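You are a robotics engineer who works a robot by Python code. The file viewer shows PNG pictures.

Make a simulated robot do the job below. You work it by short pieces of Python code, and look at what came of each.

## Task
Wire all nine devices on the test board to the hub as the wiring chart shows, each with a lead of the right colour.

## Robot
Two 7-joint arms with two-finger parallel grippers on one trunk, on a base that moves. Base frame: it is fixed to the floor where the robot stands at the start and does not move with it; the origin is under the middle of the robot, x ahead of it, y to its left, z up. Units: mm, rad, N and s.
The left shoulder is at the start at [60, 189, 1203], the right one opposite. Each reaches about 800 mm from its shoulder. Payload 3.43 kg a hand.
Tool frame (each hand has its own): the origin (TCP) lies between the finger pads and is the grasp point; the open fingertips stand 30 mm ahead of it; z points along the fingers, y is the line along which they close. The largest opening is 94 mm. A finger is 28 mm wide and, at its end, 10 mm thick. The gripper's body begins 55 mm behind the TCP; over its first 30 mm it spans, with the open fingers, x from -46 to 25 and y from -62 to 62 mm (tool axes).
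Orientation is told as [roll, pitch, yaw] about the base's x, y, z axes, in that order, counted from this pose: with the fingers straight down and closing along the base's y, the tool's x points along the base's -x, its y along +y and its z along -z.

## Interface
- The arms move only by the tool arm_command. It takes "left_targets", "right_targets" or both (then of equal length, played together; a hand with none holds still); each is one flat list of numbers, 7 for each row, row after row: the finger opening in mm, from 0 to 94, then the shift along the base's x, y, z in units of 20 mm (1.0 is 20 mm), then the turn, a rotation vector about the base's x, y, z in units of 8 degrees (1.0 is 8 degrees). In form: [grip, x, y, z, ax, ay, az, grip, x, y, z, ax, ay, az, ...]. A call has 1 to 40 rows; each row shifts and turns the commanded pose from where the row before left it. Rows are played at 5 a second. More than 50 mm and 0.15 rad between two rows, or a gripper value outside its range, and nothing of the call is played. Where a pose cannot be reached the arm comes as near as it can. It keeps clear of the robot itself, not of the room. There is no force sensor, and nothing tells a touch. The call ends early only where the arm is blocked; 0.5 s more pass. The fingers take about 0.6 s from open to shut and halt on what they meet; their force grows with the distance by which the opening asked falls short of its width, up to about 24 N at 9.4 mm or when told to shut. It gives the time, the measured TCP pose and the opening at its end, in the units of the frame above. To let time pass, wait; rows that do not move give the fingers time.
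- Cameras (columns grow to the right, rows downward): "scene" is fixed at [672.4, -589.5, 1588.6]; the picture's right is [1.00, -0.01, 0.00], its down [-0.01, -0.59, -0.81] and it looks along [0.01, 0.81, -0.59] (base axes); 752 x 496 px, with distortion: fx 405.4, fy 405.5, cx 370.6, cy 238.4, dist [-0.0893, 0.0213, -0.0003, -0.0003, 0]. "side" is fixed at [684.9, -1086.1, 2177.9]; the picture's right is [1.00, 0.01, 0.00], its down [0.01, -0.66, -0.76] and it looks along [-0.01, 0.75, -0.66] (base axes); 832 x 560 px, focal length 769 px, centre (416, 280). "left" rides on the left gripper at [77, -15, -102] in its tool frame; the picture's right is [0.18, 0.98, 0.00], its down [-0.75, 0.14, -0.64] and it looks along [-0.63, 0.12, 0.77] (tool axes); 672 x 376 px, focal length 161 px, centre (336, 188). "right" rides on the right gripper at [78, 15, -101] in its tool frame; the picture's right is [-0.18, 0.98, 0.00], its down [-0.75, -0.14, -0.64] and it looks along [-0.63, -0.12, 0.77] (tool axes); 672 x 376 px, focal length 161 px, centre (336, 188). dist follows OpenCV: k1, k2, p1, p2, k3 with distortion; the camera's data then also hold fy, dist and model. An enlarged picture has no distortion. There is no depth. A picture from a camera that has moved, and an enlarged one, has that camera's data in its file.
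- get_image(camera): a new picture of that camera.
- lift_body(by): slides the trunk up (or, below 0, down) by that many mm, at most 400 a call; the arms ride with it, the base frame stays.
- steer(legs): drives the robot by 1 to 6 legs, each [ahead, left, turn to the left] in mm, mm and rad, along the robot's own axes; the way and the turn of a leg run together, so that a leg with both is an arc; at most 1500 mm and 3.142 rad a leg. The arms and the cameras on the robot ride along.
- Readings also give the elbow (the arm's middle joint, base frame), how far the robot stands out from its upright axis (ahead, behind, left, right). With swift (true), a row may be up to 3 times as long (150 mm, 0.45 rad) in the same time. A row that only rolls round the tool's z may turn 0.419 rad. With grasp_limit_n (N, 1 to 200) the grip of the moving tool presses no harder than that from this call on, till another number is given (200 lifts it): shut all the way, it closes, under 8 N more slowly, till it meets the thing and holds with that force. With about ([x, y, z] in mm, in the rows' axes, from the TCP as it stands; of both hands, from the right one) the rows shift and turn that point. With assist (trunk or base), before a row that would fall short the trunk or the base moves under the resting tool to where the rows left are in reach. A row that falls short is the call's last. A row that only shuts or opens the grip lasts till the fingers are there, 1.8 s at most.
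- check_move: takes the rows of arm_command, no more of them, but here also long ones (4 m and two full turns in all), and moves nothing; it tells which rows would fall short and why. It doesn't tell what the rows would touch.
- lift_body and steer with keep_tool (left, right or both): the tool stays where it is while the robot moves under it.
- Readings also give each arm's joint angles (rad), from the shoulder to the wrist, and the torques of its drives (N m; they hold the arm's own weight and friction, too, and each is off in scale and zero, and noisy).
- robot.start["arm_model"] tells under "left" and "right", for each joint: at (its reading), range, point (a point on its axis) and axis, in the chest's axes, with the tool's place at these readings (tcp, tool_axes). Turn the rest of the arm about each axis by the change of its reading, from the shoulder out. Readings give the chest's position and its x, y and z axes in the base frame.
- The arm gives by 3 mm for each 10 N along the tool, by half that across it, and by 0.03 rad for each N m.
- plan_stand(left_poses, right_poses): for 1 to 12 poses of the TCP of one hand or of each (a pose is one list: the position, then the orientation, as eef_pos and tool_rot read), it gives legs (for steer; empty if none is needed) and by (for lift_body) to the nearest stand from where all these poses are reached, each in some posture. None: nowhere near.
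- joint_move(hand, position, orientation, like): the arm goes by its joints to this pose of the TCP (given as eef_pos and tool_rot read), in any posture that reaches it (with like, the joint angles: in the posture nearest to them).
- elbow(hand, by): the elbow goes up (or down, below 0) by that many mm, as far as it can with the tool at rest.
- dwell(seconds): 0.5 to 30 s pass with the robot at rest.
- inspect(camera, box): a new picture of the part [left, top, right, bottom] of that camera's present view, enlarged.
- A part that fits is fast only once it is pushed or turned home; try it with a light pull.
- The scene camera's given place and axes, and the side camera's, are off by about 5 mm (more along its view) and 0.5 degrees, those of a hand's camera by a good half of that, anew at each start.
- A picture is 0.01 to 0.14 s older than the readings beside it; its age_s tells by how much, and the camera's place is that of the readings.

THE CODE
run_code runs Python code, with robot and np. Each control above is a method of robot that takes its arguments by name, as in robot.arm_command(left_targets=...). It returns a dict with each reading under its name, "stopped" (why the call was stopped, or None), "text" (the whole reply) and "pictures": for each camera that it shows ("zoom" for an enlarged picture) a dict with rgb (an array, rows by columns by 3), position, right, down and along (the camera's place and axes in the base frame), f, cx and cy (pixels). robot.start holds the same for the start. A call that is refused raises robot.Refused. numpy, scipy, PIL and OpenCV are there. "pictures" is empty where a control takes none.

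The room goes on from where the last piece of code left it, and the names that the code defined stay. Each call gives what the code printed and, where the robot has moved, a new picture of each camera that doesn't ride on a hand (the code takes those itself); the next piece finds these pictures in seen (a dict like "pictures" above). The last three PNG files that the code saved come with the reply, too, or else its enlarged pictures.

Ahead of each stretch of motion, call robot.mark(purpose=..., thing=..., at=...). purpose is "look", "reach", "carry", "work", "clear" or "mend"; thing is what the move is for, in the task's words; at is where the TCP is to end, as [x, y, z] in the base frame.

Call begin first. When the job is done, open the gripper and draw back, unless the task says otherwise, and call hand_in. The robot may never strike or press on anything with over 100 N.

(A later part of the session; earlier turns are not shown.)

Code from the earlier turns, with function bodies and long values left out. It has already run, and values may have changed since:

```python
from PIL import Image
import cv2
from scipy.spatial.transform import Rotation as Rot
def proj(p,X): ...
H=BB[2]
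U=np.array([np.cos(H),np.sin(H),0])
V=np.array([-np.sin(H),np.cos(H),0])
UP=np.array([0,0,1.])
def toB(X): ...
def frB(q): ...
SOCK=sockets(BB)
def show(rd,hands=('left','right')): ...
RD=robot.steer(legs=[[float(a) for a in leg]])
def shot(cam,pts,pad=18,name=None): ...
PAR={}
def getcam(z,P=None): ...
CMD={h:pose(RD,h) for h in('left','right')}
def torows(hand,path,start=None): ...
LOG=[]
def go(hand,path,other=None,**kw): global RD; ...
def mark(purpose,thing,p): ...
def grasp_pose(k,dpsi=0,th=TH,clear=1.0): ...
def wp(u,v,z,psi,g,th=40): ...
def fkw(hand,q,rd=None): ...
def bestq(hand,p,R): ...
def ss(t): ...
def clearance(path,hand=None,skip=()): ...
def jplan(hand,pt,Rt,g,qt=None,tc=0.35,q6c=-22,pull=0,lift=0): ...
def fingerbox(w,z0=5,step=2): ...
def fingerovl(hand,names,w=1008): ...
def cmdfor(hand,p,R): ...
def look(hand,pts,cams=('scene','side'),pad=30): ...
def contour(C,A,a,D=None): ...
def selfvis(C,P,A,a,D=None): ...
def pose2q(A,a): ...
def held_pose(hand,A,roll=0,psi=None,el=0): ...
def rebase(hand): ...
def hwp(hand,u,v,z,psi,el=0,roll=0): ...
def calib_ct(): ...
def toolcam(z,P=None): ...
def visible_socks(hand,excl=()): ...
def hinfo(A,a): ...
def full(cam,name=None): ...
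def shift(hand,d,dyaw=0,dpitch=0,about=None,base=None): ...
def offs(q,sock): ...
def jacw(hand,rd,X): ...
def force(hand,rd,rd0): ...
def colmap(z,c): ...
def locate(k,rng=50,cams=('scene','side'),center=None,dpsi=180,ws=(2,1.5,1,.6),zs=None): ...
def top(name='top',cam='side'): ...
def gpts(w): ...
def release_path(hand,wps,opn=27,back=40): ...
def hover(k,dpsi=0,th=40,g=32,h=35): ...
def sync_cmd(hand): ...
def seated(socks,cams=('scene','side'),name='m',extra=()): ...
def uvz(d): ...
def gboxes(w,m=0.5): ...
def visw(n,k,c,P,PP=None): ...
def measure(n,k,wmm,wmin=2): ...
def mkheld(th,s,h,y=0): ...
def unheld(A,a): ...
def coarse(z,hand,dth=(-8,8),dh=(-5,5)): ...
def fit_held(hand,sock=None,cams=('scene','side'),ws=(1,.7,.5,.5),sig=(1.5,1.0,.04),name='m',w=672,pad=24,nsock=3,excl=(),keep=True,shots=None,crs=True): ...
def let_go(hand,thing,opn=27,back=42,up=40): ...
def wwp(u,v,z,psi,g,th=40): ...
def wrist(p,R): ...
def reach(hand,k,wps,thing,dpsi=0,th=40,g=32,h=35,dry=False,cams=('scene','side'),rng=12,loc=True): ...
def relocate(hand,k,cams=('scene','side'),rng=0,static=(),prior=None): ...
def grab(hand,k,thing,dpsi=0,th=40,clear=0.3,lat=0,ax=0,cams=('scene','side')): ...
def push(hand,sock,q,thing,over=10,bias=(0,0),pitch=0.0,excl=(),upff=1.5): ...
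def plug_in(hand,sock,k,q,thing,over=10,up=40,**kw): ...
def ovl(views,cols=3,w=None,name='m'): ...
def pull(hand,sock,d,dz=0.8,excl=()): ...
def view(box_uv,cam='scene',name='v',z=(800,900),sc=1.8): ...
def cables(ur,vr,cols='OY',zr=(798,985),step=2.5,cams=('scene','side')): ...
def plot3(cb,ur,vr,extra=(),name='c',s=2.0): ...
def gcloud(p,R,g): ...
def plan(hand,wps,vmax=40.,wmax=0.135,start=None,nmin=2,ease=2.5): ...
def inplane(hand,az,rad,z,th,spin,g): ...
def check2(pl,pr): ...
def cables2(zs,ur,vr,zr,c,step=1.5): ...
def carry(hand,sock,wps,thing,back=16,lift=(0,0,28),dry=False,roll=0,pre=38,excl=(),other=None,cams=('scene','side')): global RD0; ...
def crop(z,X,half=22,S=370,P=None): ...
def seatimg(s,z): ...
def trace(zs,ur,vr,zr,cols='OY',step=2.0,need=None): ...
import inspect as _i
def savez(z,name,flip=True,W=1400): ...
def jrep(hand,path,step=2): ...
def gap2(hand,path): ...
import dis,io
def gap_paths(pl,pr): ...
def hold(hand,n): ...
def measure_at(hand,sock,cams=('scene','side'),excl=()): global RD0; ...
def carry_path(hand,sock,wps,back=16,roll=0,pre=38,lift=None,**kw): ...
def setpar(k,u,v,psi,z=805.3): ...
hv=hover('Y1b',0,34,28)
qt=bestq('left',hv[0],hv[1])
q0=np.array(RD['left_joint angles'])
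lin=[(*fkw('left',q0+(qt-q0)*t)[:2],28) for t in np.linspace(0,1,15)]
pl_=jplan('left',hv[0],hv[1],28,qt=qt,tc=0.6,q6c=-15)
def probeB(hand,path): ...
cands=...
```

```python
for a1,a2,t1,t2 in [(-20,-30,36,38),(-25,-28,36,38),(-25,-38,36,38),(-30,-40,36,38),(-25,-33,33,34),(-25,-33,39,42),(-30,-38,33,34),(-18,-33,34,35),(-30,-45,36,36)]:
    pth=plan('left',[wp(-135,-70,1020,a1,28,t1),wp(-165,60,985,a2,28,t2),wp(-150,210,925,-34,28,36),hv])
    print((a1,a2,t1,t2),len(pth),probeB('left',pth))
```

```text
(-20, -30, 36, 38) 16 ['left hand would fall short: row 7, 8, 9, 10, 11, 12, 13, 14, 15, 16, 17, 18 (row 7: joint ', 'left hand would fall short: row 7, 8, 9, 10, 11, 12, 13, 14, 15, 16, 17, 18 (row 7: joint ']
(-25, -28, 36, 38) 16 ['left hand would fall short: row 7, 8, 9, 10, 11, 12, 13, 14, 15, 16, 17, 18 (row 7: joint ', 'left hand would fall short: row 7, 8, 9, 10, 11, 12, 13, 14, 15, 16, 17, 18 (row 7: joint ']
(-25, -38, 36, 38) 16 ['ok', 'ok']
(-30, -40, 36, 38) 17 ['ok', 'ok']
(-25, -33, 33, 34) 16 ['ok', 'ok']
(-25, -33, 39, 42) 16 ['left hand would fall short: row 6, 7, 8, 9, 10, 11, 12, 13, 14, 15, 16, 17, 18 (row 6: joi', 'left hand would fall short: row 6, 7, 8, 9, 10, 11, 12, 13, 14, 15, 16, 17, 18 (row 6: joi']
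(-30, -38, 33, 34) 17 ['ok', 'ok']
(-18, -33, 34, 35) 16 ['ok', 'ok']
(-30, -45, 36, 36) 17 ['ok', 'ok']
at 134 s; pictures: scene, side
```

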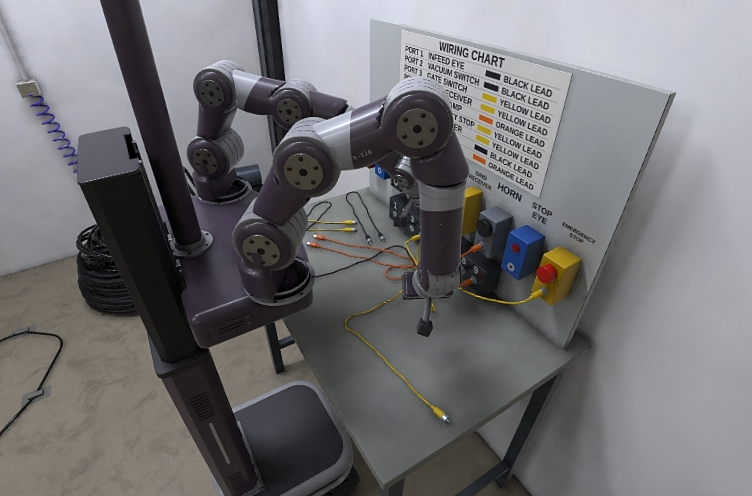

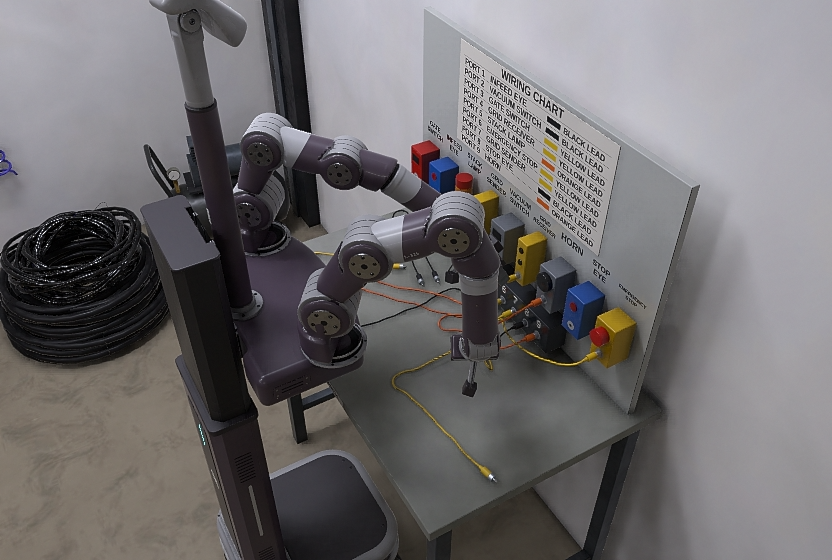

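```python
for a1,a2,t1,t2 in [(-25,-38,33,34),(-30,-45,32,32),(-35,-50,32,30),(-30,-40,30,28),(-40,-60,32,32)]:
    pth=plan('left',[wp(-135,-70,1020,a1,28,t1),wp(-165,60,985,a2,28,t2),wp(-150,210,925,-36,28,34),hv])
    print((a1,a2,t1,t2),len(pth),probeB('left',pth))
for th_ in (34,38):
    hb=hover('B3b',0,th_,30); print(np.round(toB(hb[0])),np.round(wrist(hb[0],hb[1])),np.round(np.degrees(bestq('right',hb[0],hb[1]))))
    pg,Rg=grasp_pose('B3b',0,np.radians(th_),2)[:2]; print(np.round(np.degrees(bestq('right',pg,Rg))))
print(np.round(wrist(*CMD['right'])))
```

```text
(-25, -38, 33, 34) 16 ['ok', 'ok']
(-30, -45, 32, 32) 17 ['ok', 'ok']
(-35, -50, 32, 30) 18 ['ok', 'ok']
(-30, -40, 30, 28) 17 ['ok', 'ok']
(-40, -60, 32, 32) 19 ['ok', 'ok']
[-363.   96.  867.] [-250.   80. 1036.] [ -45.   57.   19.   92. -138.  -42.   14.]
[ -45.   63.   18.   89. -137.  -41.   12.]
[-362.   95.  866.] [-237.   78. 1028.] [ -43.   63.   11.   94. -138.  -46.   13.]
[ -43.   63.   22.   83. -138.  -46.   13.]
[-294. -361. 1137.]
at 134 s; pictures: scene, side
```

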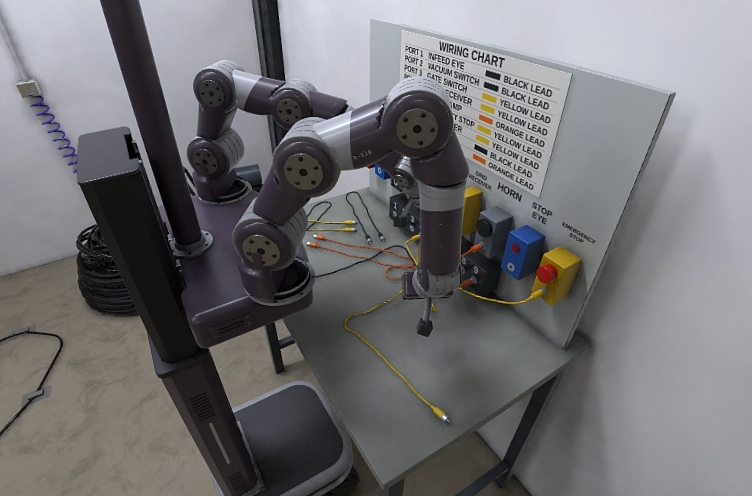

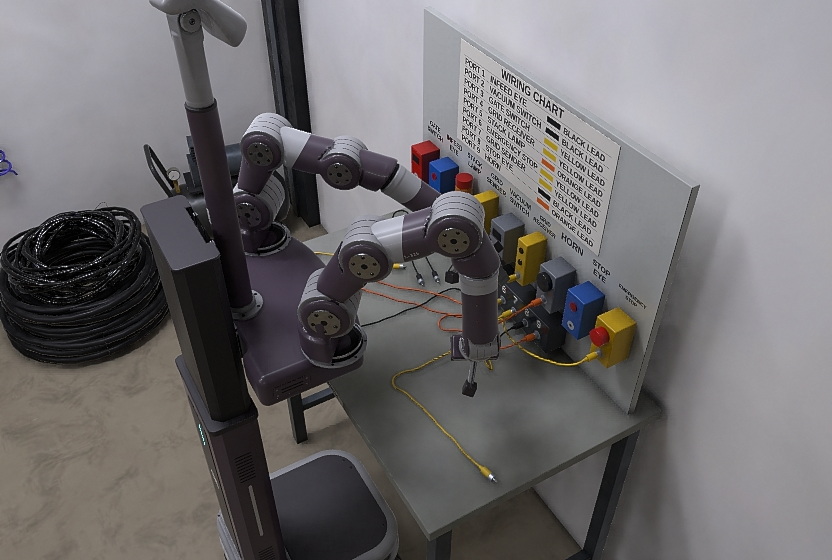

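```python
def showplug(cam,ks,name='a',pad=40,W=1000):
    pts=np.vstack([np.array([PAR[k][:3]+d*np.array([np.cos(PAR[k][3]),np.sin(PAR[k][3]),0]) for d in (9,0,-10,-32,-41)]) for k in ks])
    z=shot(cam,pts,pad=pad)
    z=z if isinstance(z,dict) else z[0]
    c=getcam(z)
    uv=proj(c,pts)
    im=np.ascontiguousarray(z['rgb']).copy(); s=W/im.shape[1]; im=cv2.resize(im,None,fx=s,fy=s,interpolation=cv2.INTER_CUBIC)
    for a in uv: cv2.circle(im,(int(a[0]*s),int(a[1]*s)),3,(0,255,255),-1)
    Image.fromarray(im).save(name+'.png'); return z,c
z,c=showplug('right',['B3b'],pad=14)
```

```text
at 134 s; pictures: a.png
```

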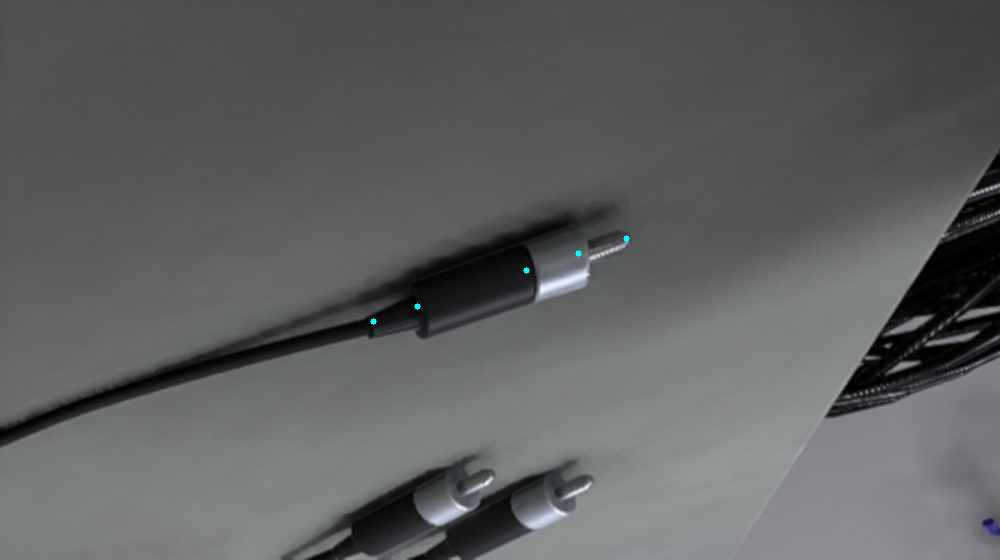

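```python
hv=hover('Y1b',0,34,28)
pl_=plan('left',[wp(-135,-70,1020,-28,28,33),wp(-165,60,985,-42,28,32),wp(-150,210,925,-37,28,34),hv])
hb=hover('B3b',0,36,30)
pr_=hold('right',3)+plan('right',[wwp(-268,-240,1135,92,30,37),wwp(-245,-90,1120,132,30,36),wwp(-242,35,1078,163,30,36),hb])
print(len(pl_),len(pr_)); jrep('right',pr_[3:]); print(gap_paths(pl_,pr_)); print(clearance(pr_,'right')); print(probeB('left',pl_)); print(check2(pl_,pr_))
```

```text
17 20
0 tcp [-237. -242.  975.] wr [-293. -355. 1137.] cam [-305. -346. 1008.] [  35.   20.   40.  112. -108.  -40.   12.]
2 tcp [-252. -183.  974.] wr [-283. -304. 1137.] cam [-297. -299. 1008.] [  25.   17.   43.  114. -108.  -39.    9.]
4 tcp [-271. -120.  971.] wr [-269. -244. 1135.] cam [-284. -243. 1007.] [  11.   14.   47.  113. -110.  -39.    9.]
6 tcp [-292.  -70.  967.] wr [-257. -187. 1132.] cam [-272. -192. 1003.] [  -1.   17.   45.  112. -113.  -38.    9.]
8 tcp [-313.  -27.  960.] wr [-249. -130. 1126.] cam [-261. -139.  997.] [ -13.   18.   46.  108. -118.  -39.   12.]
10 tcp [-331.   11.  951.] wr [-243.  -71. 1116.] cam [-252.  -83.  988.] [ -23.   23.   43.  103. -124.  -41.   14.]
12 tcp [-348.   45.  933.] wr [-241.  -11. 1099.] cam [-247.  -25.  971.] [ -33.   42.   21.  109. -128.  -40.   11.]
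14 tcp [-360.   82.  895.] wr [-242.   56. 1061.] cam [-244.   41.  932.] [ -41.   50.   22.   96. -137.  -44.   14.]
16 tcp [-362.   96.  866.] wr [-243.   79. 1032.] cam [-243.   64.  904.] [ -44.   59.   16.   93. -138.  -44.   14.]
16 tcp [-362.   96.  866.] wr [-243.   79. 1032.] cam [-243.   64.  904.] [ -44.   59.   16.   93. -138.  -44.   14.]
[115, 123, 138, 139, 129, 118, 118, 123, 133, 144, 154, 168, 183, 198, 215, 217, 203, 178, 160, 155]
finger-table 36@19; body-trunk 50@15; finger-trunk 70@14; body-table 82@19; body-plugD6 151@13; of 20
['ok', 'ok']
every row is in reach
at 134 s; pictures: scene, side
```

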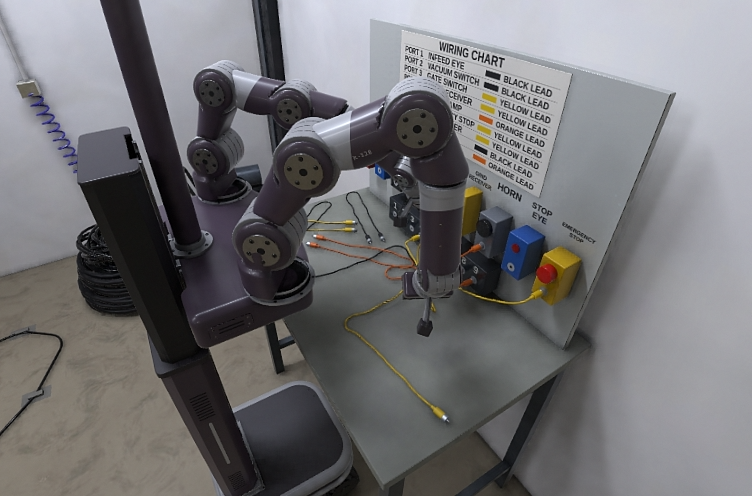

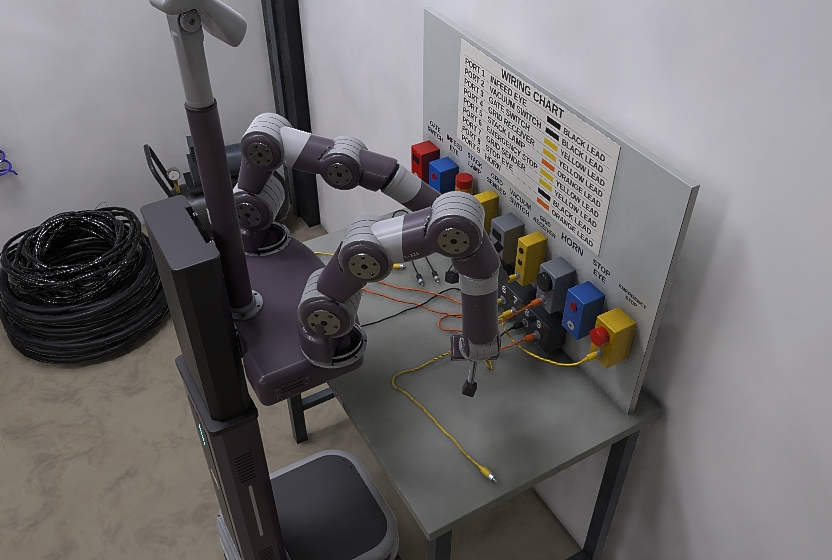

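```python
mark('reach','black lead plug for the stop eye and yellow lead plug for the gate switch',pr_[-1][0])
go('left',pl_,other=pr_)
show(RD)
relocate('right','B3b',cams=())
```

```text
left 20 rows t=138.8 at [-132.3  295.8  867.6] err [-0.7 -0.2  1.1] rot [ 0.1 -0.2  0. ] grip 27.6 q [ 30.  41.  43.  87. -74. -31.  13.] chest 1202  left joints allow a turn about the tool's z of: [3.84, -2.967] right joints allow a turn about the tool's z of: [2.793, -3.316]
t 138.8 stopped None base [352.9, 94.7, 0.542] chest z 1202.0
  left B [-132.3  295.8  867.6] rpy [  0.1 -34.1 -33. ] grip 27.6 q [ 30.  41.  43.  87. -74. -31.  13.]
  right B [-366.3   93.5  866.7] rpy [   0.2  -35.9 -188.2] grip 29.3 q [ -44.   59.   16.   95. -137.  -43.   12.]
fit: r440/B3b_340:71,0.6
 -> B3b [-395.4   98.   805.2] [174.1  -0.4] vs before [-0.2 -2.2 -0.2] cam [-0.1 -0.4 -0.4] track [-4.4 -2.   0.5]
at 139 s; pictures: scene, side, m.png
```

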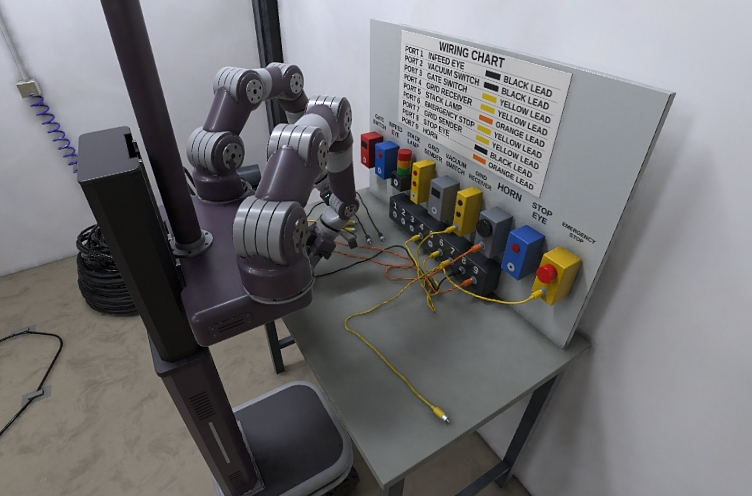

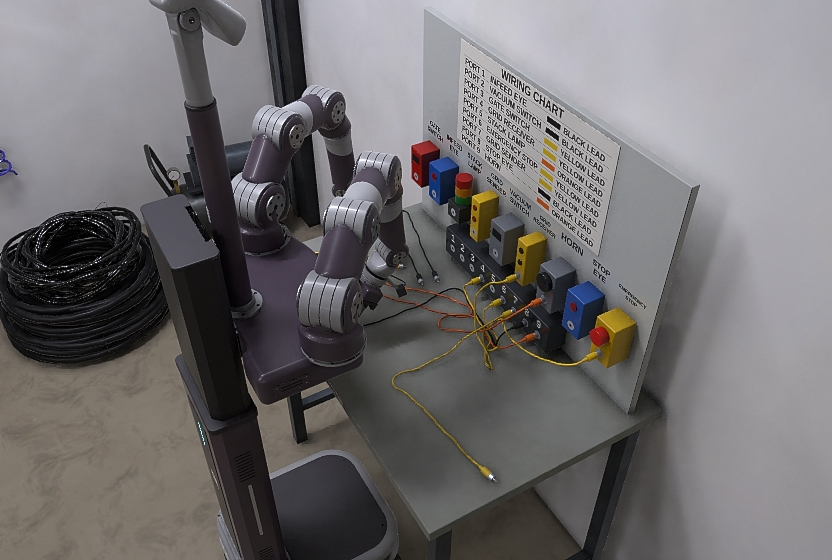

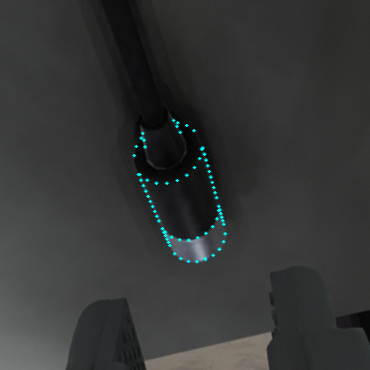

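```python
rd=robot.get_image(camera='right')
print(np.round(toB(np.array(rd['right_eef_pos'])),1),np.round(toB(CMD['right'][0]),1),rd['right_joint torques'],rd['chest position'],rd['robot x, y, heading'])
seated(['P4','P6','P7','P8','P9','D6','D7','D9'])
```

```text
Traceback (most recent call last):
  File "code110", line 2, in <module>
    print(np.round(toB(np.array(rd['right_eef_pos'])),1),np.round(toB(CMD['right'][0]),1),rd['right_joint torques'],rd['chest position'],rd['robot x, y, heading'])
                                ~~^^^^^^^^^^^^^^^^^
KeyError: 'right_eef_pos'
at 139 s; pictures: none, as the robot has not moved
```

```python
print(rd.keys()); print(rd['text'][:600])
z=rd['pictures']['right']
Rc=CMD['right'][1]
print('tcp from cam',np.round(toB(np.array(z['position'])-Rc@np.array([78,15,-101.])),1),'cmd',np.round(toB(CMD['right'][0]),1))
print(RD['right_joint torques'],RD['chest position'],RD['robot x, y, heading'])
seated(['P4','P6','P7','P8','P9','D6','D7','D9'])
```

```text
dict_keys(['stopped', 'text', 'taken', 'pictures'])
taken
tcp from cam [-366.8   93.7  866.4] cmd [-362.4   95.6  866.3]
[-0.73, -13.81, -7.06, -1.41, 0.05, -0.83, -0.09] [358.2, 95.9, 1202.0] [352.9, 94.7, 0.542]
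fit: s441/S_P4:67,0.3 d442/S_P4:70,0.4
P4 collar offset [ 0.2 -0.1 -0.1] yaw,pitch [1.1 1. ]
fit: s443/S_P6:68,0.4 d444/S_P6:70,0.4
P6 collar offset [ 0.  -0.2 -0.1] yaw,pitch [0.8 2.1]
fit: s445/S_P7:67,0.5 d446/S_P7:63,0.4
P7 collar offset [-0.1 -0.  -0. ] yaw,pitch [-0.   1.5]
fit: s447/S_P8:68,0.5 d448/S_P8:68,0.4
P8 collar offset [ 0.3 -0.  -0. ] yaw,pitch [-1.8  0.8]
fit: s449/S_P9:72,0.4 d450/S_P9:67,0.4
P9 collar offset [-0.8  0.   0. ] yaw,pitch [-2.4 -0.8]
fit: s451/S_D6:72,0.2 d452/S_D6:69,0.3
D6 collar offset [-1.4 -0.1 -0.1] yaw,pitch [0.8 1. ]
fit: s453/S_D7:73,0.4 d454/S_D7:68,0.4
D7 collar offset [0.1 0.  0. ] yaw,pitch [-0.3  1.2]
fit: s455/S_D9:70,0.4 d456/S_D9:72,0.4
D9 collar offset [-1.   0.  -0.1] yaw,pitch [-0.9  1. ]
at 139 s; pictures: m.png
```

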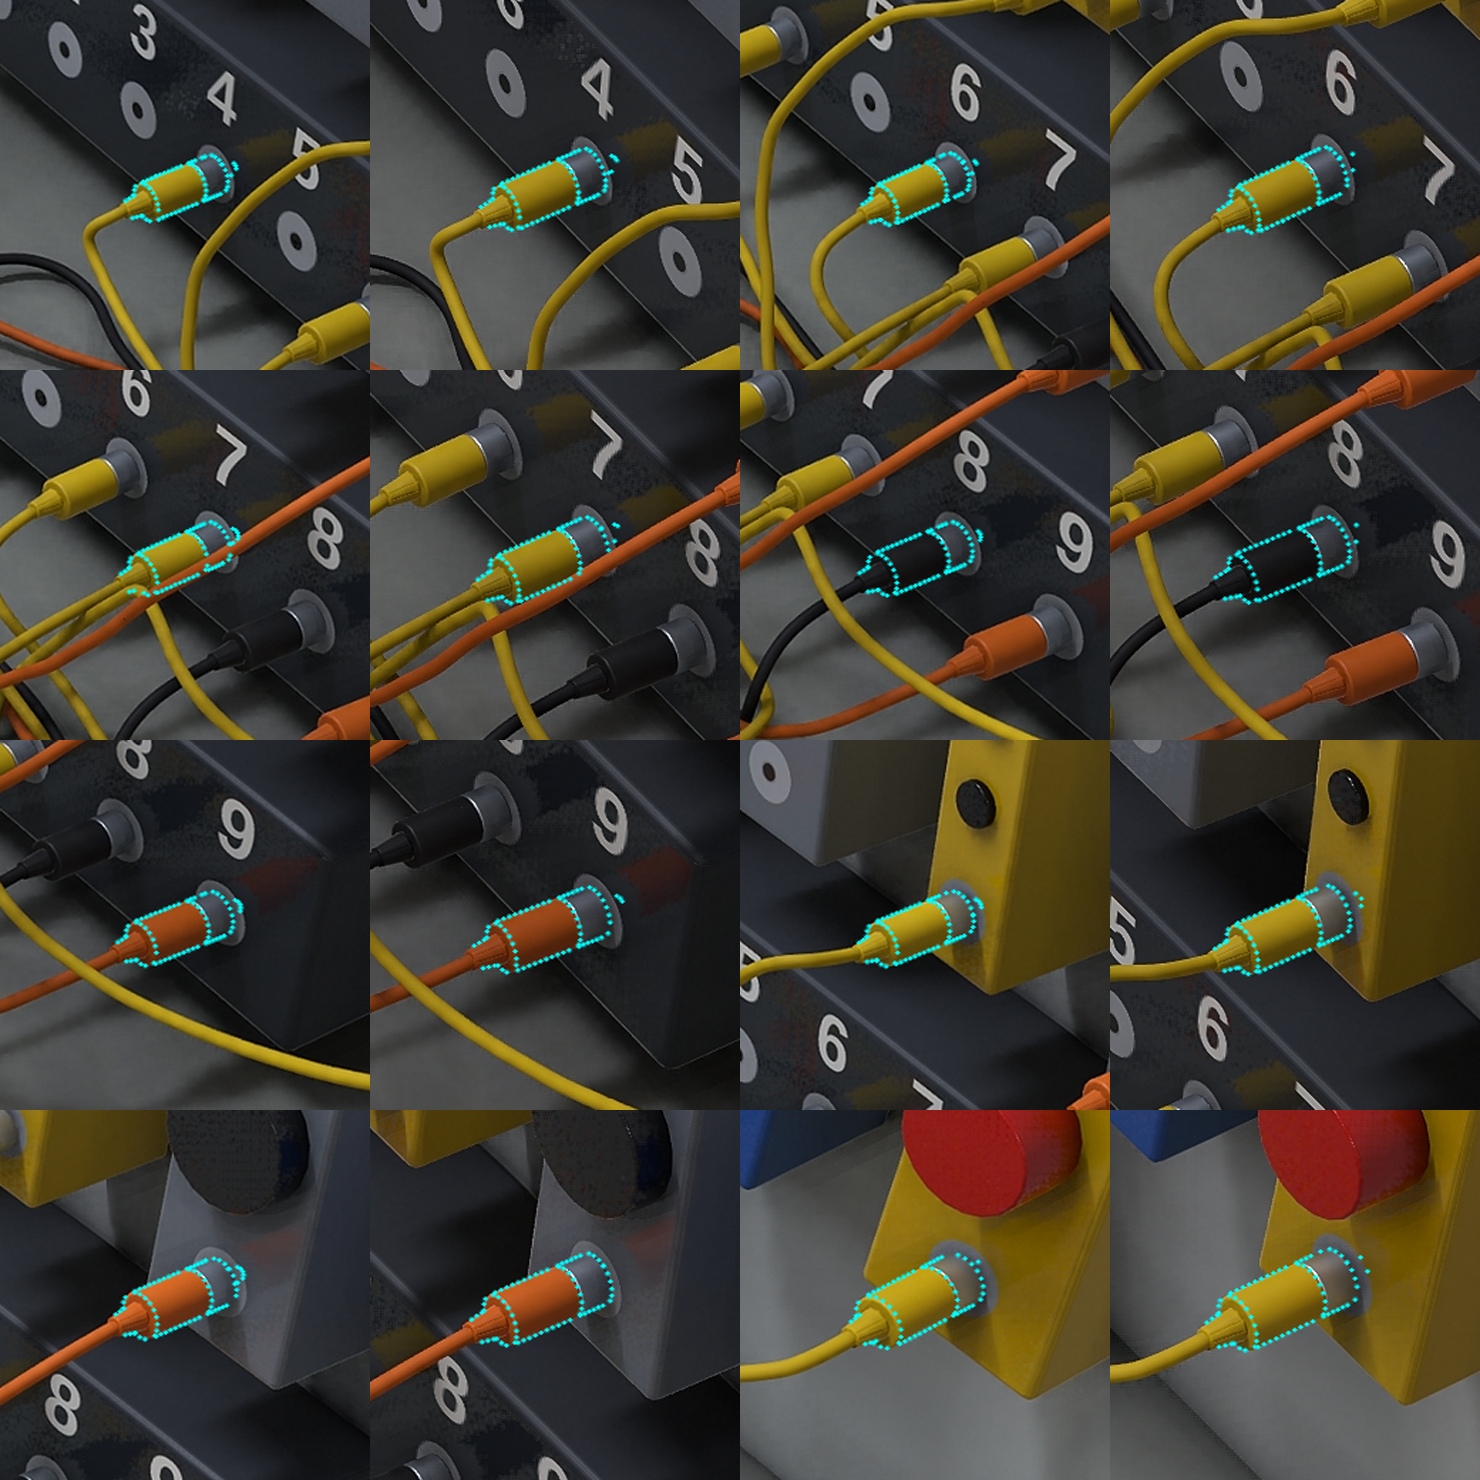

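```python
def rect_plug(sock,cam,S=14,z=None):
    s0=SOCK[sock]
    if z is None:
        z=shot(cam,np.array([s0+14*V,s0-14*V,s0+14*UP,s0-14*UP,s0-45*U]),pad=8)
    c=getcam(z)
    d=np.array(z['position'])-s0; d/=np.linalg.norm(d)
    w=np.cross(d,U); w/=np.linalg.norm(w); w*=np.sign(w[2]) if abs(w[2])>0.2 else 1
    us=np.arange(-46,14,1/S); ws_=np.arange(15,-15,-1/S)
    X=s0+us[None,:,None]*U+ws_[:,None,None]*w
    uv=proj(c,X.reshape(-1,3)).reshape(len(ws_),len(us),2).astype(np.float32)
    im=cv2.remap(np.ascontiguousarray(z['rgb']),uv[...,0]-0.5,uv[...,1]-0.5,cv2.INTER_CUBIC)
    im=np.clip(255*(im/255.)**0.7,0,255).astype(np.uint8).copy()
    # expected curves
    n=np.cross(U,w); n*=np.sign(n@d); k=(d@U)/(d@n)
    for u0,r0,full_ in ((0,12,1),(0,7.5,0),(-10,7.5,0),(-32,7.5,1)):
        for a in np.linspace(0,2*np.pi if full_ else np.pi,28 if full_ else 12):
            ww=r0*np.cos(a); nn=r0*np.sin(a); uu=u0-k*nn
            cv2.circle(im,(int((uu+46)*S),int((15-ww)*S)),2,(0,255,255),-1)
    cv2.putText(im,sock+' '+cam,(5,25),0,0.8,(255,255,255),2)
    return im
rows=[np.hstack([rect_plug(s,c,12) for c in ('scene','side')]) for s in ('D6','D7','D9','P6')]
Image.fromarray(np.vstack(rows)).save('a.png')
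```

```text
at 139 s; pictures: a.png
```

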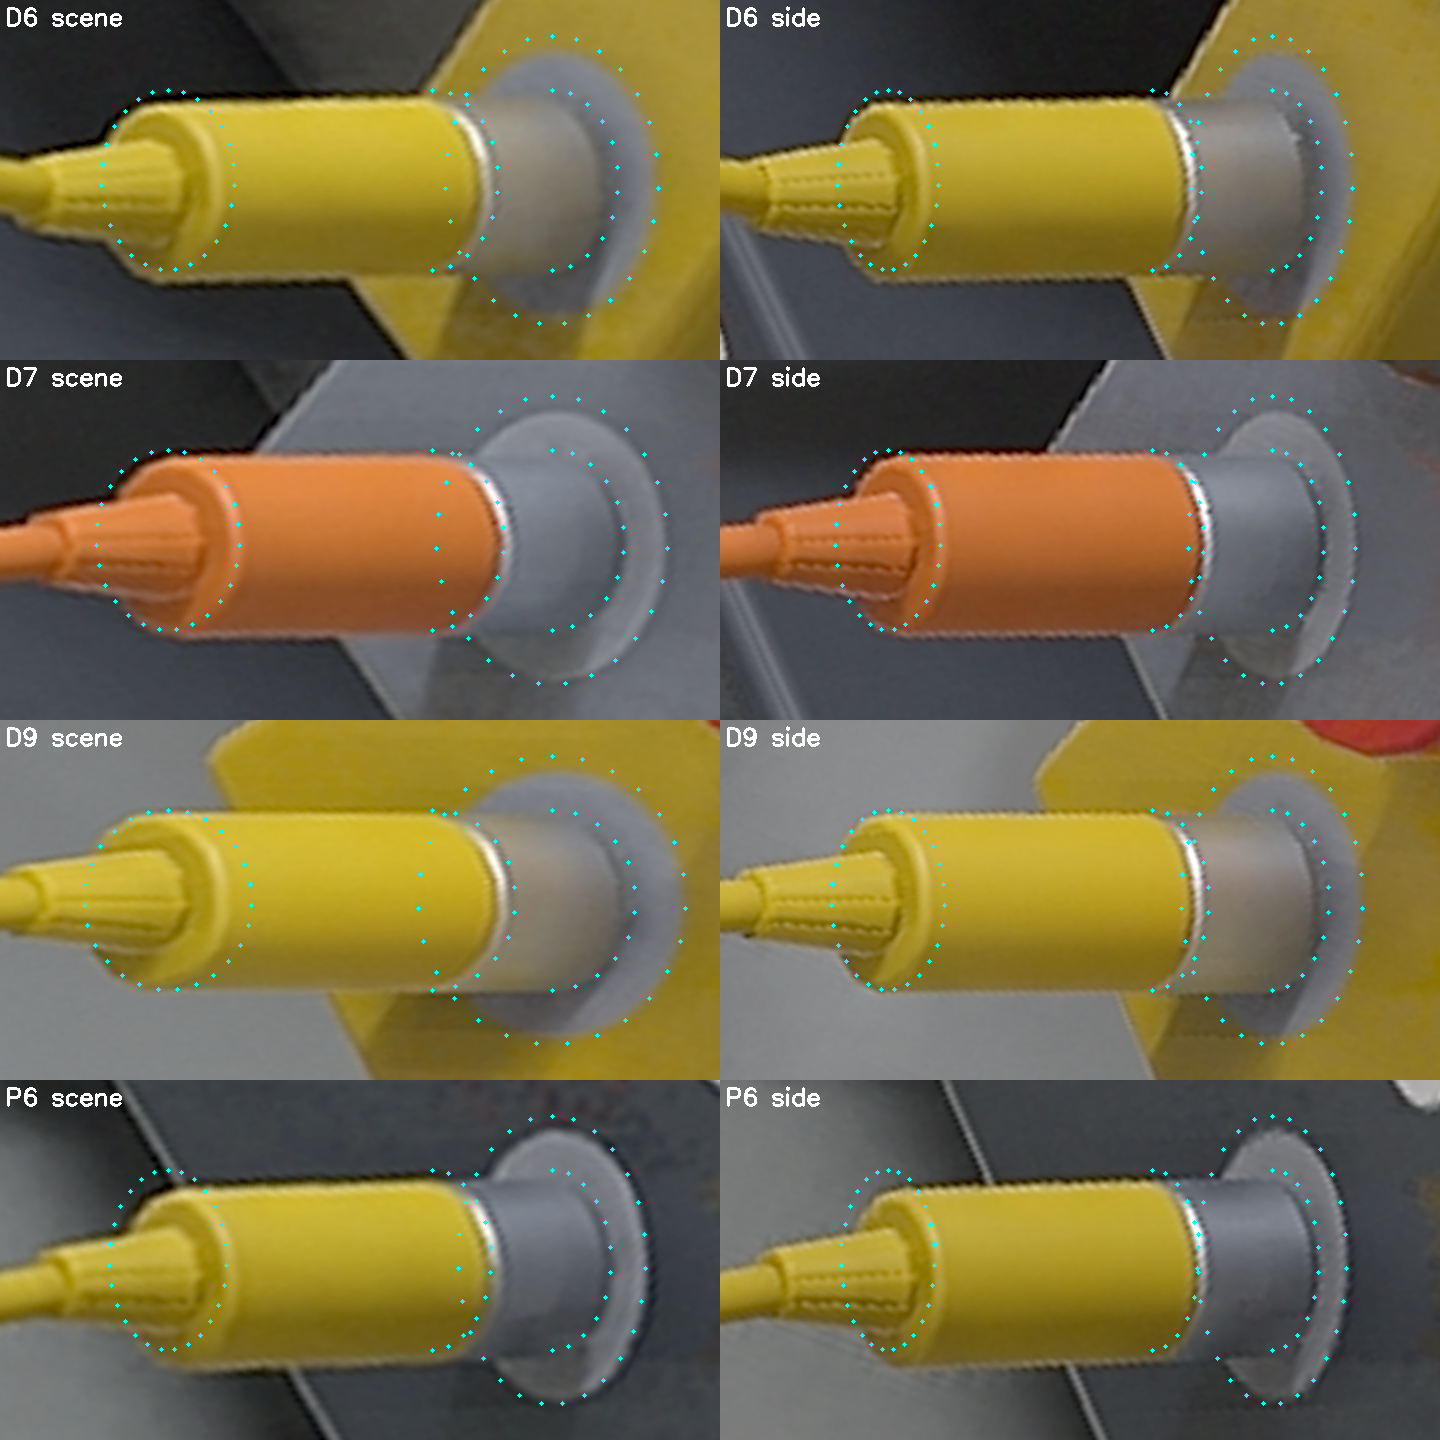

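```python
def dd(f): print(f.__name__,':',' '.join(f'{i.argrepr or i.opname}' for i in dis.get_instructions(f) if i.opname not in('PRECALL','CACHE','RESUME','PUSH_NULL','POP_TOP')).replace('BINARY_SUBSCR','[]').replace(' + NULL|self','').replace(' + NULL',''),'\n')
dd(plug_in); dd(pull); dd(push); dd(force)
print(len(LOG), type(LOG[-1]))
```

```text
plug_in : push hand, sock q, sock 0 [] 'P' bool(==) to L1 thing ' into ' + sock replace 'P' 'hub port ' CALL + to L2 thing ' into the ' + DEV sock [] + over BUILD_TUPLE BUILD_MAP kw DICT_MERGE CALL_FUNCTION_EX UNPACK_SEQUENCE q, F offs q, sock CALL 0 [] -1.7 bool(<) to L3 F 0 [] 14 bool(<) to L4 print 'NOT HOME?' CALL False pull hand, sock over 3 + kw get 'excl' () CALL ('excl',) CALL_KW TO_BOOL to L5 print 'CAME OUT?' CALL False k PLUGGED sock STORE_SUBSCR let_go hand, thing up ('up',) CALL_KW True 

pull : RD r0 go hand (0.4, 0.8, 1) GET_ITER f SWAP BUILD_LIST SWAP GET_ITER to L2 f BUILD_LIST shift hand U UNARY_NEGATIVE d * UP dz * - f * CALL LIST_EXTEND 0 LIST_APPEND INTRINSIC_LIST_TO_TUPLE LIST_APPEND to L1 END_FOR SWAP f CALL force hand RD RD0 CALL F uvz np array RD hand '_eef_pos' + [] CALL r0, hand '_eef_pos' + [] - CALL mv print 'pull force' F 'hand moved' mv round 1 CALL CALL fit_held hand, sock (1.0, 0.8, 0.03) sock BUILD_TUPLE tuple excl CALL + () None ('sig', 'excl', 'cams', 'name') CALL_KW q offs q, sock CALL 0 [] -2.2 > COPY TO_BOOL to L3 mv 0 [] -1.8 > RETURN_VALUE SWAP SWAP f RERAISE 

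push : offs q, sock CALL o V UNARY_NEGATIVE o 1 [] bias 0 [] - * UP o 2 [] bias 1 [] - * - lat wrap q 3 [] H - CALL UNARY_NEGATIVE dy np radians pitch CALL q 4 [] - dp mark 'work' thing HELD hand '_tool' + [] 0 [] lat + U o 0 [] * - CALL min o 0 [] 2 + -13.5 CALL -11 -7.5 -3.5 1 5 over 1.5 - over BUILD_LIST us go hand, us GET_ITER u SWAP BUILD_LIST SWAP GET_ITER to L2 u BUILD_LIST shift hand, lat U u, o 0 [] - * + UP upff * np clip u 4 + over 2 + / 0 1 CALL * + dy, dp q None 3 BINARY_SLICE CMD hand [] 0 [] + HELD hand '_tool' + [] 0 [] - CALL LIST_EXTEND 0 LIST_APPEND INTRINSIC_LIST_TO_TUPLE LIST_APPEND to L1 END_FOR SWAP u CALL force hand RD RD0 CALL F print 'force' F CALL fit_held hand, sock (1.0, 0.8, 0.03) sock BUILD_TUPLE tuple excl CALL + 'p' ('sig', 'excl', 'name') CALL_KW F BUILD_TUPLE RETURN_VALUE SWAP SWAP u RERAISE 

force : pose rd, hand CALL UNPACK_SEQUENCE p, R jacw hand, rd p, R HELD hand [] 0 [] @ + CALL J np array rd, hand '_joint torques' + [] CALL rd0, hand '_joint torques' + [] - dt np array BUILD_LIST (0.6, 0.9, 0.7, 0.5, 0.2, 0.2, 0.15) LIST_EXTEND CALL s np linalg lstsq J, s None None BUILD_SLICE None BUILD_TUPLE [] / dt, s / None ('rcond',) CALL_KW 0 [] F np array F U @ F V @ F 2 [] BUILD_LIST CALL round 1 CALL RETURN_VALUE 

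53 <class 'tuple'>
at 139 s; pictures: none, as the robot has not moved
```

```python
dd(go); dd(sync_cmd); dd(grab); dd(relocate); dd(let_go); dd(shift)
for l in LOG[-12:]: print([ (x if not hasattr(x,'__len__') or isinstance(x,str) else type(x).__name__) for x in l])
```

```text
go : l hand 'right' bool(==) to L1 'left' to L2 'right' oh other to L3 max len path CALL len other CALL CALL n, path path -1 [] BUILD_LIST n len path CALL - * + path, other other -1 [] BUILD_LIST n len other CALL - * + other range 0 len path CALL 40 CALL GET_ITER EXTENDED_ARG to L12 i hand '_targets' + torows hand, path i, i 40 + BINARY_SLICE CALL BUILD_MAP a other to L5 torows oh, other i, i 40 + BINARY_SLICE CALL a, oh '_targets' + STORE_SUBSCR robot arm_command () BUILD_MAP a DICT_MERGE kw DICT_MERGE CALL_FUNCTION_EX RD path, i i 40 + BINARY_SLICE -1 [] last, last None 2 BINARY_SLICE CMD hand STORE_SUBSCR last 2 [] GRIP hand STORE_SUBSCR other to L6 other, i i 40 + BINARY_SLICE -1 [] lo, lo None 2 BINARY_SLICE CMD oh STORE_SUBSCR lo 2 [] GRIP oh STORE_SUBSCR pose RD hand CALL UNPACK_SEQUENCE p, R p CMD hand [] 0 [] - e Rot from_matrix R CMD hand [] 1 [] T @ CALL as_rotvec CALL er LOG append hand CMD hand [] RD BUILD_TUPLE CALL RD 'text' [] split '\n' CALL GET_ITER l l SWAP BUILD_LIST SWAP GET_ITER to L9 l any l BUILD_TUPLE <code object <genexpr> at 0x7f674d342340, file "code25", line 40> MAKE_FUNCTION closure ('time_s', 'left_', 'right_', 'trunk travel', 'robot x', 'stands out', 'chest') GET_ITER CALL CALL TO_BOOL to L8 to L7 l LIST_APPEND to L7 END_FOR extra l print '%s %d rows t=%.1f at %s err %s rot %s grip %.1f q %s chest %.0f' hand len path, i i 40 + BINARY_SLICE CALL RD 'time_s' [] toB p CALL round 1 CALL np array e U @ e V @ e 2 [] BUILD_LIST CALL round 1 CALL np degrees er CALL round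 1 CALL RD hand '_grip_width' + [] np degrees RD hand '_joint angles' + [] CALL round CALL RD 'chest position' [] 2 [] BUILD_TUPLE % RD 'stopped' [] COPY TO_BOOL to L10 '' BUILD_LIST extra LIST_EXTEND INTRINSIC_LIST_TO_TUPLE CALL_FUNCTION_EX RD 'stopped' [] TO_BOOL to L11 np linalg norm e CALL 12 bool(>) to L11 EXTENDED_ARG to L4 p, R BUILD_TUPLE CMD hand STORE_SUBSCR False END_FOR True SWAP SWAP l RERAISE 

sync_cmd : pose RD hand CALL CMD hand STORE_SUBSCR None 

grab : Z LASTV k [] 0 [] 0 [] [] z, z 'cam' [] hand bool(==) to L1 z 't' [] RD 'time_s' [] bool(==) to L1 toolcam z CALL to L2 pose RD hand CALL UNPACK_SEQUENCE pm, Rm grasp_pose k np radians dpsi CALL np radians th CALL clear CALL UNPACK_SEQUENCE pg, Rg axis_ PAR k [] 3 [] np radians dpsi CALL + 0 CALL a, pg lat np cross UP a CALL * + ax, a * + pg CMD hand [] UNPACK_SEQUENCE pc Rc pg, pc pm - + pt Rg, Rm T @ Rc @ Rt plan hand, pc pt pc - BUILD_LIST (1, 1, 0.45) LIST_EXTEND * + Rt GRIP hand [] BUILD_TUPLE pt Rt GRIP hand [] BUILD_TUPLE BUILD_LIST 14 1.5 ('vmax', 'ease') CALL_KW path mark 'reach' thing, pg CALL go hand path pt Rt 0 BUILD_TUPLE BUILD_LIST + CALL shot hand plugpts PAR k [] CALL CALL z toolcam z CALL UNPACK_SEQUENCE p R p pose RD hand CALL 0 [] + pg + 3 / p PAR k [] None 3 BINARY_SLICE 24.5 axis_ PAR k [] 3 None BINARY_SLICE CALL_FUNCTION_EX * - 24.5 a * + A PAR k [] 2 [] A 2 STORE_SUBSCR R T axis_ PAR k [] 3 [] np radians dpsi CALL + PAR k [] 4 [] CALL @ al 0 al 1 STORE_SUBSCR al np linalg norm al CALL /= al R T A p - @ BUILD_LIST (1, 0, 1) LIST_EXTEND * al BUILD_TUPLE HELD hand STORE_SUBSCR fit_held hand, cams 'g' cams TO_BOOL to L3 1.5 to L4 0.7 1 1 BUILD_TUPLE ('cams', 'name', 'sig') CALL_KW 13 RD hand '_grip_width' + [] SWAP COPY < COPY TO_BOOL to L5 15.5 < RETURN_VALUE SWAP RETURN_VALUE 

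relocate : prior kk pm q1 zh PAR k [] copy CALL q0 rng TO_BOOL to L1 cams TO_BOOL to L1 locate k, rng cams 40 ('cams', 'dpsi') CALL_KW PAR k [] copy CALL q1 shot hand plugpts q1 CALL 60 CALL zh zh BUILD_LIST cams GET_ITER c SWAP BUILD_LIST SWAP GET_ITER to L3 c shot c plugpts q1 CALL 60 CALL LIST_APPEND to L2 END_FOR SWAP c + zs camkey zh CALL ck np zeros 6 CALL PAR ck STORE_SUBSCR np zeros 6 CALL np array BUILD_LIST (1.0, 1, 1, 0.002, 0.002, 0.002) LIST_EXTEND CALL BUILD_TUPLE PRI ck STORE_SUBSCR pose RD hand CALL 0 [] pm pm zh BUILD_TUPLE <code object <lambda> at 0x7f674d0d9230, file "code60", line 6> MAKE_FUNCTION closure ck BUILD_LIST BUILD_TUPLE rdg, static GET_ITER s SWAP BUILD_LIST SWAP GET_ITER to L5 s shot hand plugpts PAR s [] CALL CALL 'name' [] s BUILD_TUPLE LIST_APPEND to L4 END_FOR sv s '%s_%d' k CNT 0 [] BUILD_TUPLE % kk q1 copy CALL PAR kk STORE_SUBSCR ONTABLE add kk CALL zs GET_ITER z SWAP BUILD_LIST SWAP GET_ITER to L7 z, z 'name' [] kk BUILD_TUPLE LIST_APPEND to L6 END_FOR vs z rdg BUILD_LIST ex cams TO_BOOL to L8 solveBA vs 1 None BINARY_SLICE kk BUILD_LIST (3, 2, 1) False ('free', 'ws', 'verb') CALL_KW solveBA vs None 1 BINARY_SLICE sv + ck BUILD_LIST (3, 2, 1) ex False ('free', 'ws', 'extra', 'verb') CALL_KW prior TO_BOOL to L9 ex append kk prior q1 BUILD_TUPLE <code object <lambda> at 0x7f674d0a71e0, file "code60", line 10> MAKE_FUNCTION closure kk BUILD_LIST BUILD_TUPLE CALL solveBA vs, sv + kk ck BUILD_LIST (1.5, 1, 0.6) ex 2 ('free', 'ws', 'extra', 'verb') CALL_KW k '_0' + PAR CONTAINS_OP to L14 q0 PAR k '_0' + STORE_SUBSCR ONTABLE add k '_0' + CALL VIEWS GET_ITER n o SWAP BUILD_LIST SWAP GET_ITER to L13 UNPACK_SEQUENCE n o n o k bool(==) to L11 k '_0' + to L12 o BUILD_TUPLE LIST_APPEND to L10 END_FOR SWAP o n VIEWS None None STORE_SLICE PAR kk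 [] copy CALL PAR k STORE_SUBSCR sync CALL vs LASTV k STORE_SUBSCR print ' ->' k toB PAR k [] None 3 BINARY_SLICE CALL round 1 CALL np degrees wrap PAR k [] 3 [] H - CALL PAR k [] 4 [] BUILD_LIST CALL round 1 CALL 'vs before' uvz PAR k [] None 3 BINARY_SLICE q0 None 3 BINARY_SLICE - CALL round 1 CALL 'cam' PAR ck [] None 3 BINARY_SLICE round 1 CALL 'track' uvz toolcam zh CALL 0 [] CMD hand [] 0 [] - CALL round 1 CALL CALL ovl vs, sv + CALL None SWAP SWAP c RERAISE SWAP SWAP s RERAISE SWAP SWAP z RERAISE SWAP SWAP o n RERAISE 

let_go : CMD hand [] UNPACK_SEQUENCE p, R U UNARY_NEGATIVE np cos np radians up CALL CALL * UP np sin np radians up CALL CALL * + d mark 'clear' thing, p back, d * + CALL go hand, p R float opn CALL BUILD_TUPLE BUILD_LIST (0.2, 0.6, 1) GET_ITER f SWAP BUILD_LIST SWAP GET_ITER to L2 f, p back, f * d * + R float opn CALL BUILD_TUPLE LIST_APPEND to L1 END_FOR SWAP f + CALL RETURN_VALUE SWAP SWAP f RERAISE 

shift : base COPY TO_BOOL to L1 CMD hand [] UNPACK_SEQUENCE p, R Rot from_rotvec UP dyaw * np cross U UP CALL dpitch * + CALL as_matrix CALL Q about to L2 p to L3 about about about, Q p, about - @ + np array d CALL + Q, R @ BUILD_TUPLE RETURN_VALUE 

['left', 'tuple', 'dict']
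['left', 'tuple', 'dict']
['right', 'tuple', 'dict']
['right', 'tuple', 'dict']
['right', 'tuple', 'dict']
['right', 'tuple', 'dict']
['right', 'tuple', 'dict']
['left', 'tuple', 'dict']
['left', 'tuple', 'dict']
['left', 'tuple', 'dict']
['left', 'tuple', 'dict']
['left', 'tuple', 'dict']
at 139 s; pictures: none, as the robot has not moved
```

```python
for i,(h,c,rd_) in enumerate(LOG):
    p=np.array(rd_[h+'_eef_pos']); b=toB(p)
    if b[0]>-62:
        e=uvz(p-c[0]); print(i,h,'t',rd_['time_s'],'tcp',b.round(1),'err',e.round(1),'grip',rd_[h+'_grip_width'],'chest',toB(np.array(rd_['chest position'])).round(1),'tq',np.round(rd_[h+'_joint torques'],1))
```

```text
3 right t 15.9 tcp [ -46.6 -192.7  881.1] err [ 2.7 -0.6  0.8] grip 14.0 chest [-579.8    1.1 1201.6] tq [ -0.4 -13.4  -7.5  -1.7   0.   -1.1  -0.1]
4 right t 17.7 tcp [ -40.8 -193.4  878.5] err [-4.4 -1.1 -0.3] grip 14.0 chest [-582.3    2.  1203.2] tq [ -0.1 -15.6 -11.1  -5.9   0.2  -2.2  -0.1]
5 right t 19.0 tcp [ -34.9 -192.4  878.5] err [-5.5 -0.1 -0.3] grip 14.0 chest [-582.7    1.1 1202.5] tq [ -1.3 -16.6 -12.4  -7.2  -0.1  -2.4  -0.1]
6 right t 19.4 tcp [ -34.8 -192.5  878.5] err [-7.9 -0.1 -0.3] grip 14.0 chest [-584.1   -0.3 1203.1] tq [ -1.  -18.  -13.6  -8.6   0.   -3.   -0.1]
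7 right t 20.4 tcp [ -35.2 -192.6  878. ] err [ 3.7 -0.2 -0.8] grip 14.0 chest [-580.    -0.4 1201.7] tq [  0.3 -13.8  -6.2  -0.4   0.2  -0.5  -0.1]
11 right t 33.7 tcp [-47.6 -49.9 877.5] err [ 0.9 -0.8 -1.8] grip 13.5 chest [-580.4    0.9 1203.2] tq [ -0.3 -14.9  -7.7  -2.2  -0.2  -0.9  -0.1]
12 right t 36.5 tcp [-30.4 -49.5 878.6] err [-8.1 -0.9 -0.6] grip 13.5 chest [-583.8    1.5 1202.1] tq [  2.5 -18.2 -14.4  -9.1  -0.2  -3.7  -0.1]
13 right t 37.4 tcp [-30.9 -49.5 878.2] err [ 3.4 -0.8 -1. ] grip 13.5 chest [-579.2    0.3 1203.1] tq [ -1.5 -14.4  -7.9  -1.7  -0.1  -0.5  -0.2]
14 right t 38.9 tcp [-58.8 -50.6 910.2] err [-0.2 -1.7 -0.7] grip 27.6 chest [-578.9   -0.1 1202.5] tq [ -0.8 -13.5  -8.3  -2.8   0.   -0.7  -0.2]
17 right t 48.9 tcp [ -48.  -394.2 1000.3] err [ 1.5 -1.4  0.6] grip 13.8 chest [-581.3    1.3 1202.7] tq [ -0.2 -14.7  -8.8  -3.5   0.3  -0.9  -0.2]
18 right t 50.7 tcp [ -35.4 -392.3  995.4] err [-9.5 -0.5  0.8] grip 13.8 chest [-584.5    1.9 1204.7] tq [ -4.7 -15.6 -13.6  -9.4   0.9  -3.   -0.1]
19 right t 51.2 tcp [ -35.1 -392.5  995.8] err [-11.2  -0.7  -0.3] grip 13.8 chest [-584.6    1.9 1204.6] tq [ -4.3 -18.7 -15.7 -11.2   1.3  -3.6  -0.2]
20 right t 52.0 tcp [ -35.9 -392.4  994.9] err [ 2.5 -0.6  0.3] grip 13.8 chest [-578.8    0.3 1203.4] tq [  0.4 -14.5  -8.2  -2.2   0.1  -0.4  -0.2]
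24 right t 66.7 tcp [ -51.4 -144.3  879.2] err [-0.6  1.  -0.9] grip 13.7 chest [-580.1    0.3 1203.3] tq [ -0.8 -14.   -7.9  -2.2   0.1  -0.9  -0.2]
25 right t 68.9 tcp [ -33.3 -145.7  880.7] err [-9.2  0.4 -1.1] grip 13.8 chest [-583.3    1.3 1202.8] tq [  2.3 -21.6 -16.4 -10.2   0.4  -4.5  -0.1]
26 right t 69.6 tcp [ -33.8 -145.5  880.2] err [ 3.2  0.6 -0.1] grip 13.8 chest [-578.1    1.6 1204.2] tq [  0.4 -13.3  -7.2  -0.9   0.3  -0.5  -0.1]
30 right t 80.1 tcp [ -50.4 -196.7 1001.5] err [-1.   0.1  1.4] grip 13.6 chest [-580.6   -0.6 1203.6] tq [ -0.9 -11.8  -8.4  -3.3   0.1  -0.9  -0.2]
31 right t 81.9 tcp [ -32.  -196.7  999.2] err [-10.2   0.2   0.1] grip 13.8 chest [-585.2    1.3 1202.8] tq [ -1.3 -17.1 -15.1 -10.6  -0.1  -4.1  -0.1]
32 right t 82.7 tcp [ -33.6 -197.5  998.7] err [ 1.6 -0.6  0.4] grip 13.8 chest [-578.4    0.4 1203.4] tq [ -0.4 -13.   -8.2  -2.3   0.   -0.4  -0.1]
36 left t 99.3 tcp [-45.7  48.  880.9] err [-0.1  0.  -0.3] grip 13.7 chest [-580.2   -1.2 1199.1] tq [  0.8 -13.5  -7.7  -3.1   0.2  -0.9   0. ]
37 left t 101.0 tcp [-26.7  48.4 881.3] err [-10.    0.9  -0. ] grip 13.6 chest [-584.6   -2.  1199. ] tq [  4.8 -21.1 -15.6 -11.3  -0.3  -3.8   0. ]
38 left t 101.9 tcp [-27.   46.5 881.5] err [ 3.2 -1.1  1. ] grip 13.6 chest [-577.5   -1.4 1199.1] tq [ -0.8 -16.4  -9.2  -3.7   0.1  -0.8   0. ]
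39 left t 103.4 tcp [-57.4  47.  914.2] err [-0.2 -0.5  1.5] grip 26.9 chest [-578.4   -0.2 1198.8] tq [  0.1 -12.5  -7.8  -2.8   0.3  -0.5   0.1]
44 right t 120.7 tcp [-47.8 -90.9 881.3] err [-1.6 -0.2  1.6] grip 13.4 chest [-581.    -0.8 1199. ] tq [ -0.5 -14.7  -8.2  -2.7  -0.   -0.6  -0.1]
45 right t 122.6 tcp [-30.5 -91.6 879.5] err [-12.1  -0.2   0.5] grip 13.4 chest [-583.3   -0.5 1200.9] tq [  1.5 -20.9 -14.3  -9.1  -1.   -2.5  -0.2]
46 right t 123.4 tcp [-31.1 -91.6 879.1] err [12.4 -0.   0.4] grip 13.4 chest [-580.    -0.6 1199.8] tq [ -1.  -14.3  -6.9  -1.3   0.1  -0.4  -0.2]
47 right t 124.9 tcp [-55.5 -92.2 911.5] err [ 2.6 -0.5  0.2] grip 27.5 chest [-581.4   -1.  1198.7] tq [ -0.5 -14.2  -8.   -2.7  -0.   -0.5  -0.2]
48 left t 129.2 tcp [ -44.4  -97.7 1000.8] err [2.5 0.4 1. ] grip 13.5 chest [-580.9   -2.2 1201.1] tq [  0.1 -12.6 -10.   -5.2  -0.1  -0.5   0.1]
49 left t 131.1 tcp [-29.7 -99.2 999. ] err [-8.9  0.4  1. ] grip 13.5 chest [-583.6   -1.1 1201.5] tq [  2.9 -16.4 -14.3  -9.6  -1.3  -2.9   0. ]
50 left t 132.1 tcp [-30.3 -98.9 997.9] err [3.5 0.8 0.7] grip 13.5 chest [-578.9   -2.1 1202. ] tq [ -4.6 -11.5  -7.1  -3.2   1.   -0.2   0. ]
at 139 s; pictures: none, as the robot has not moved
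```

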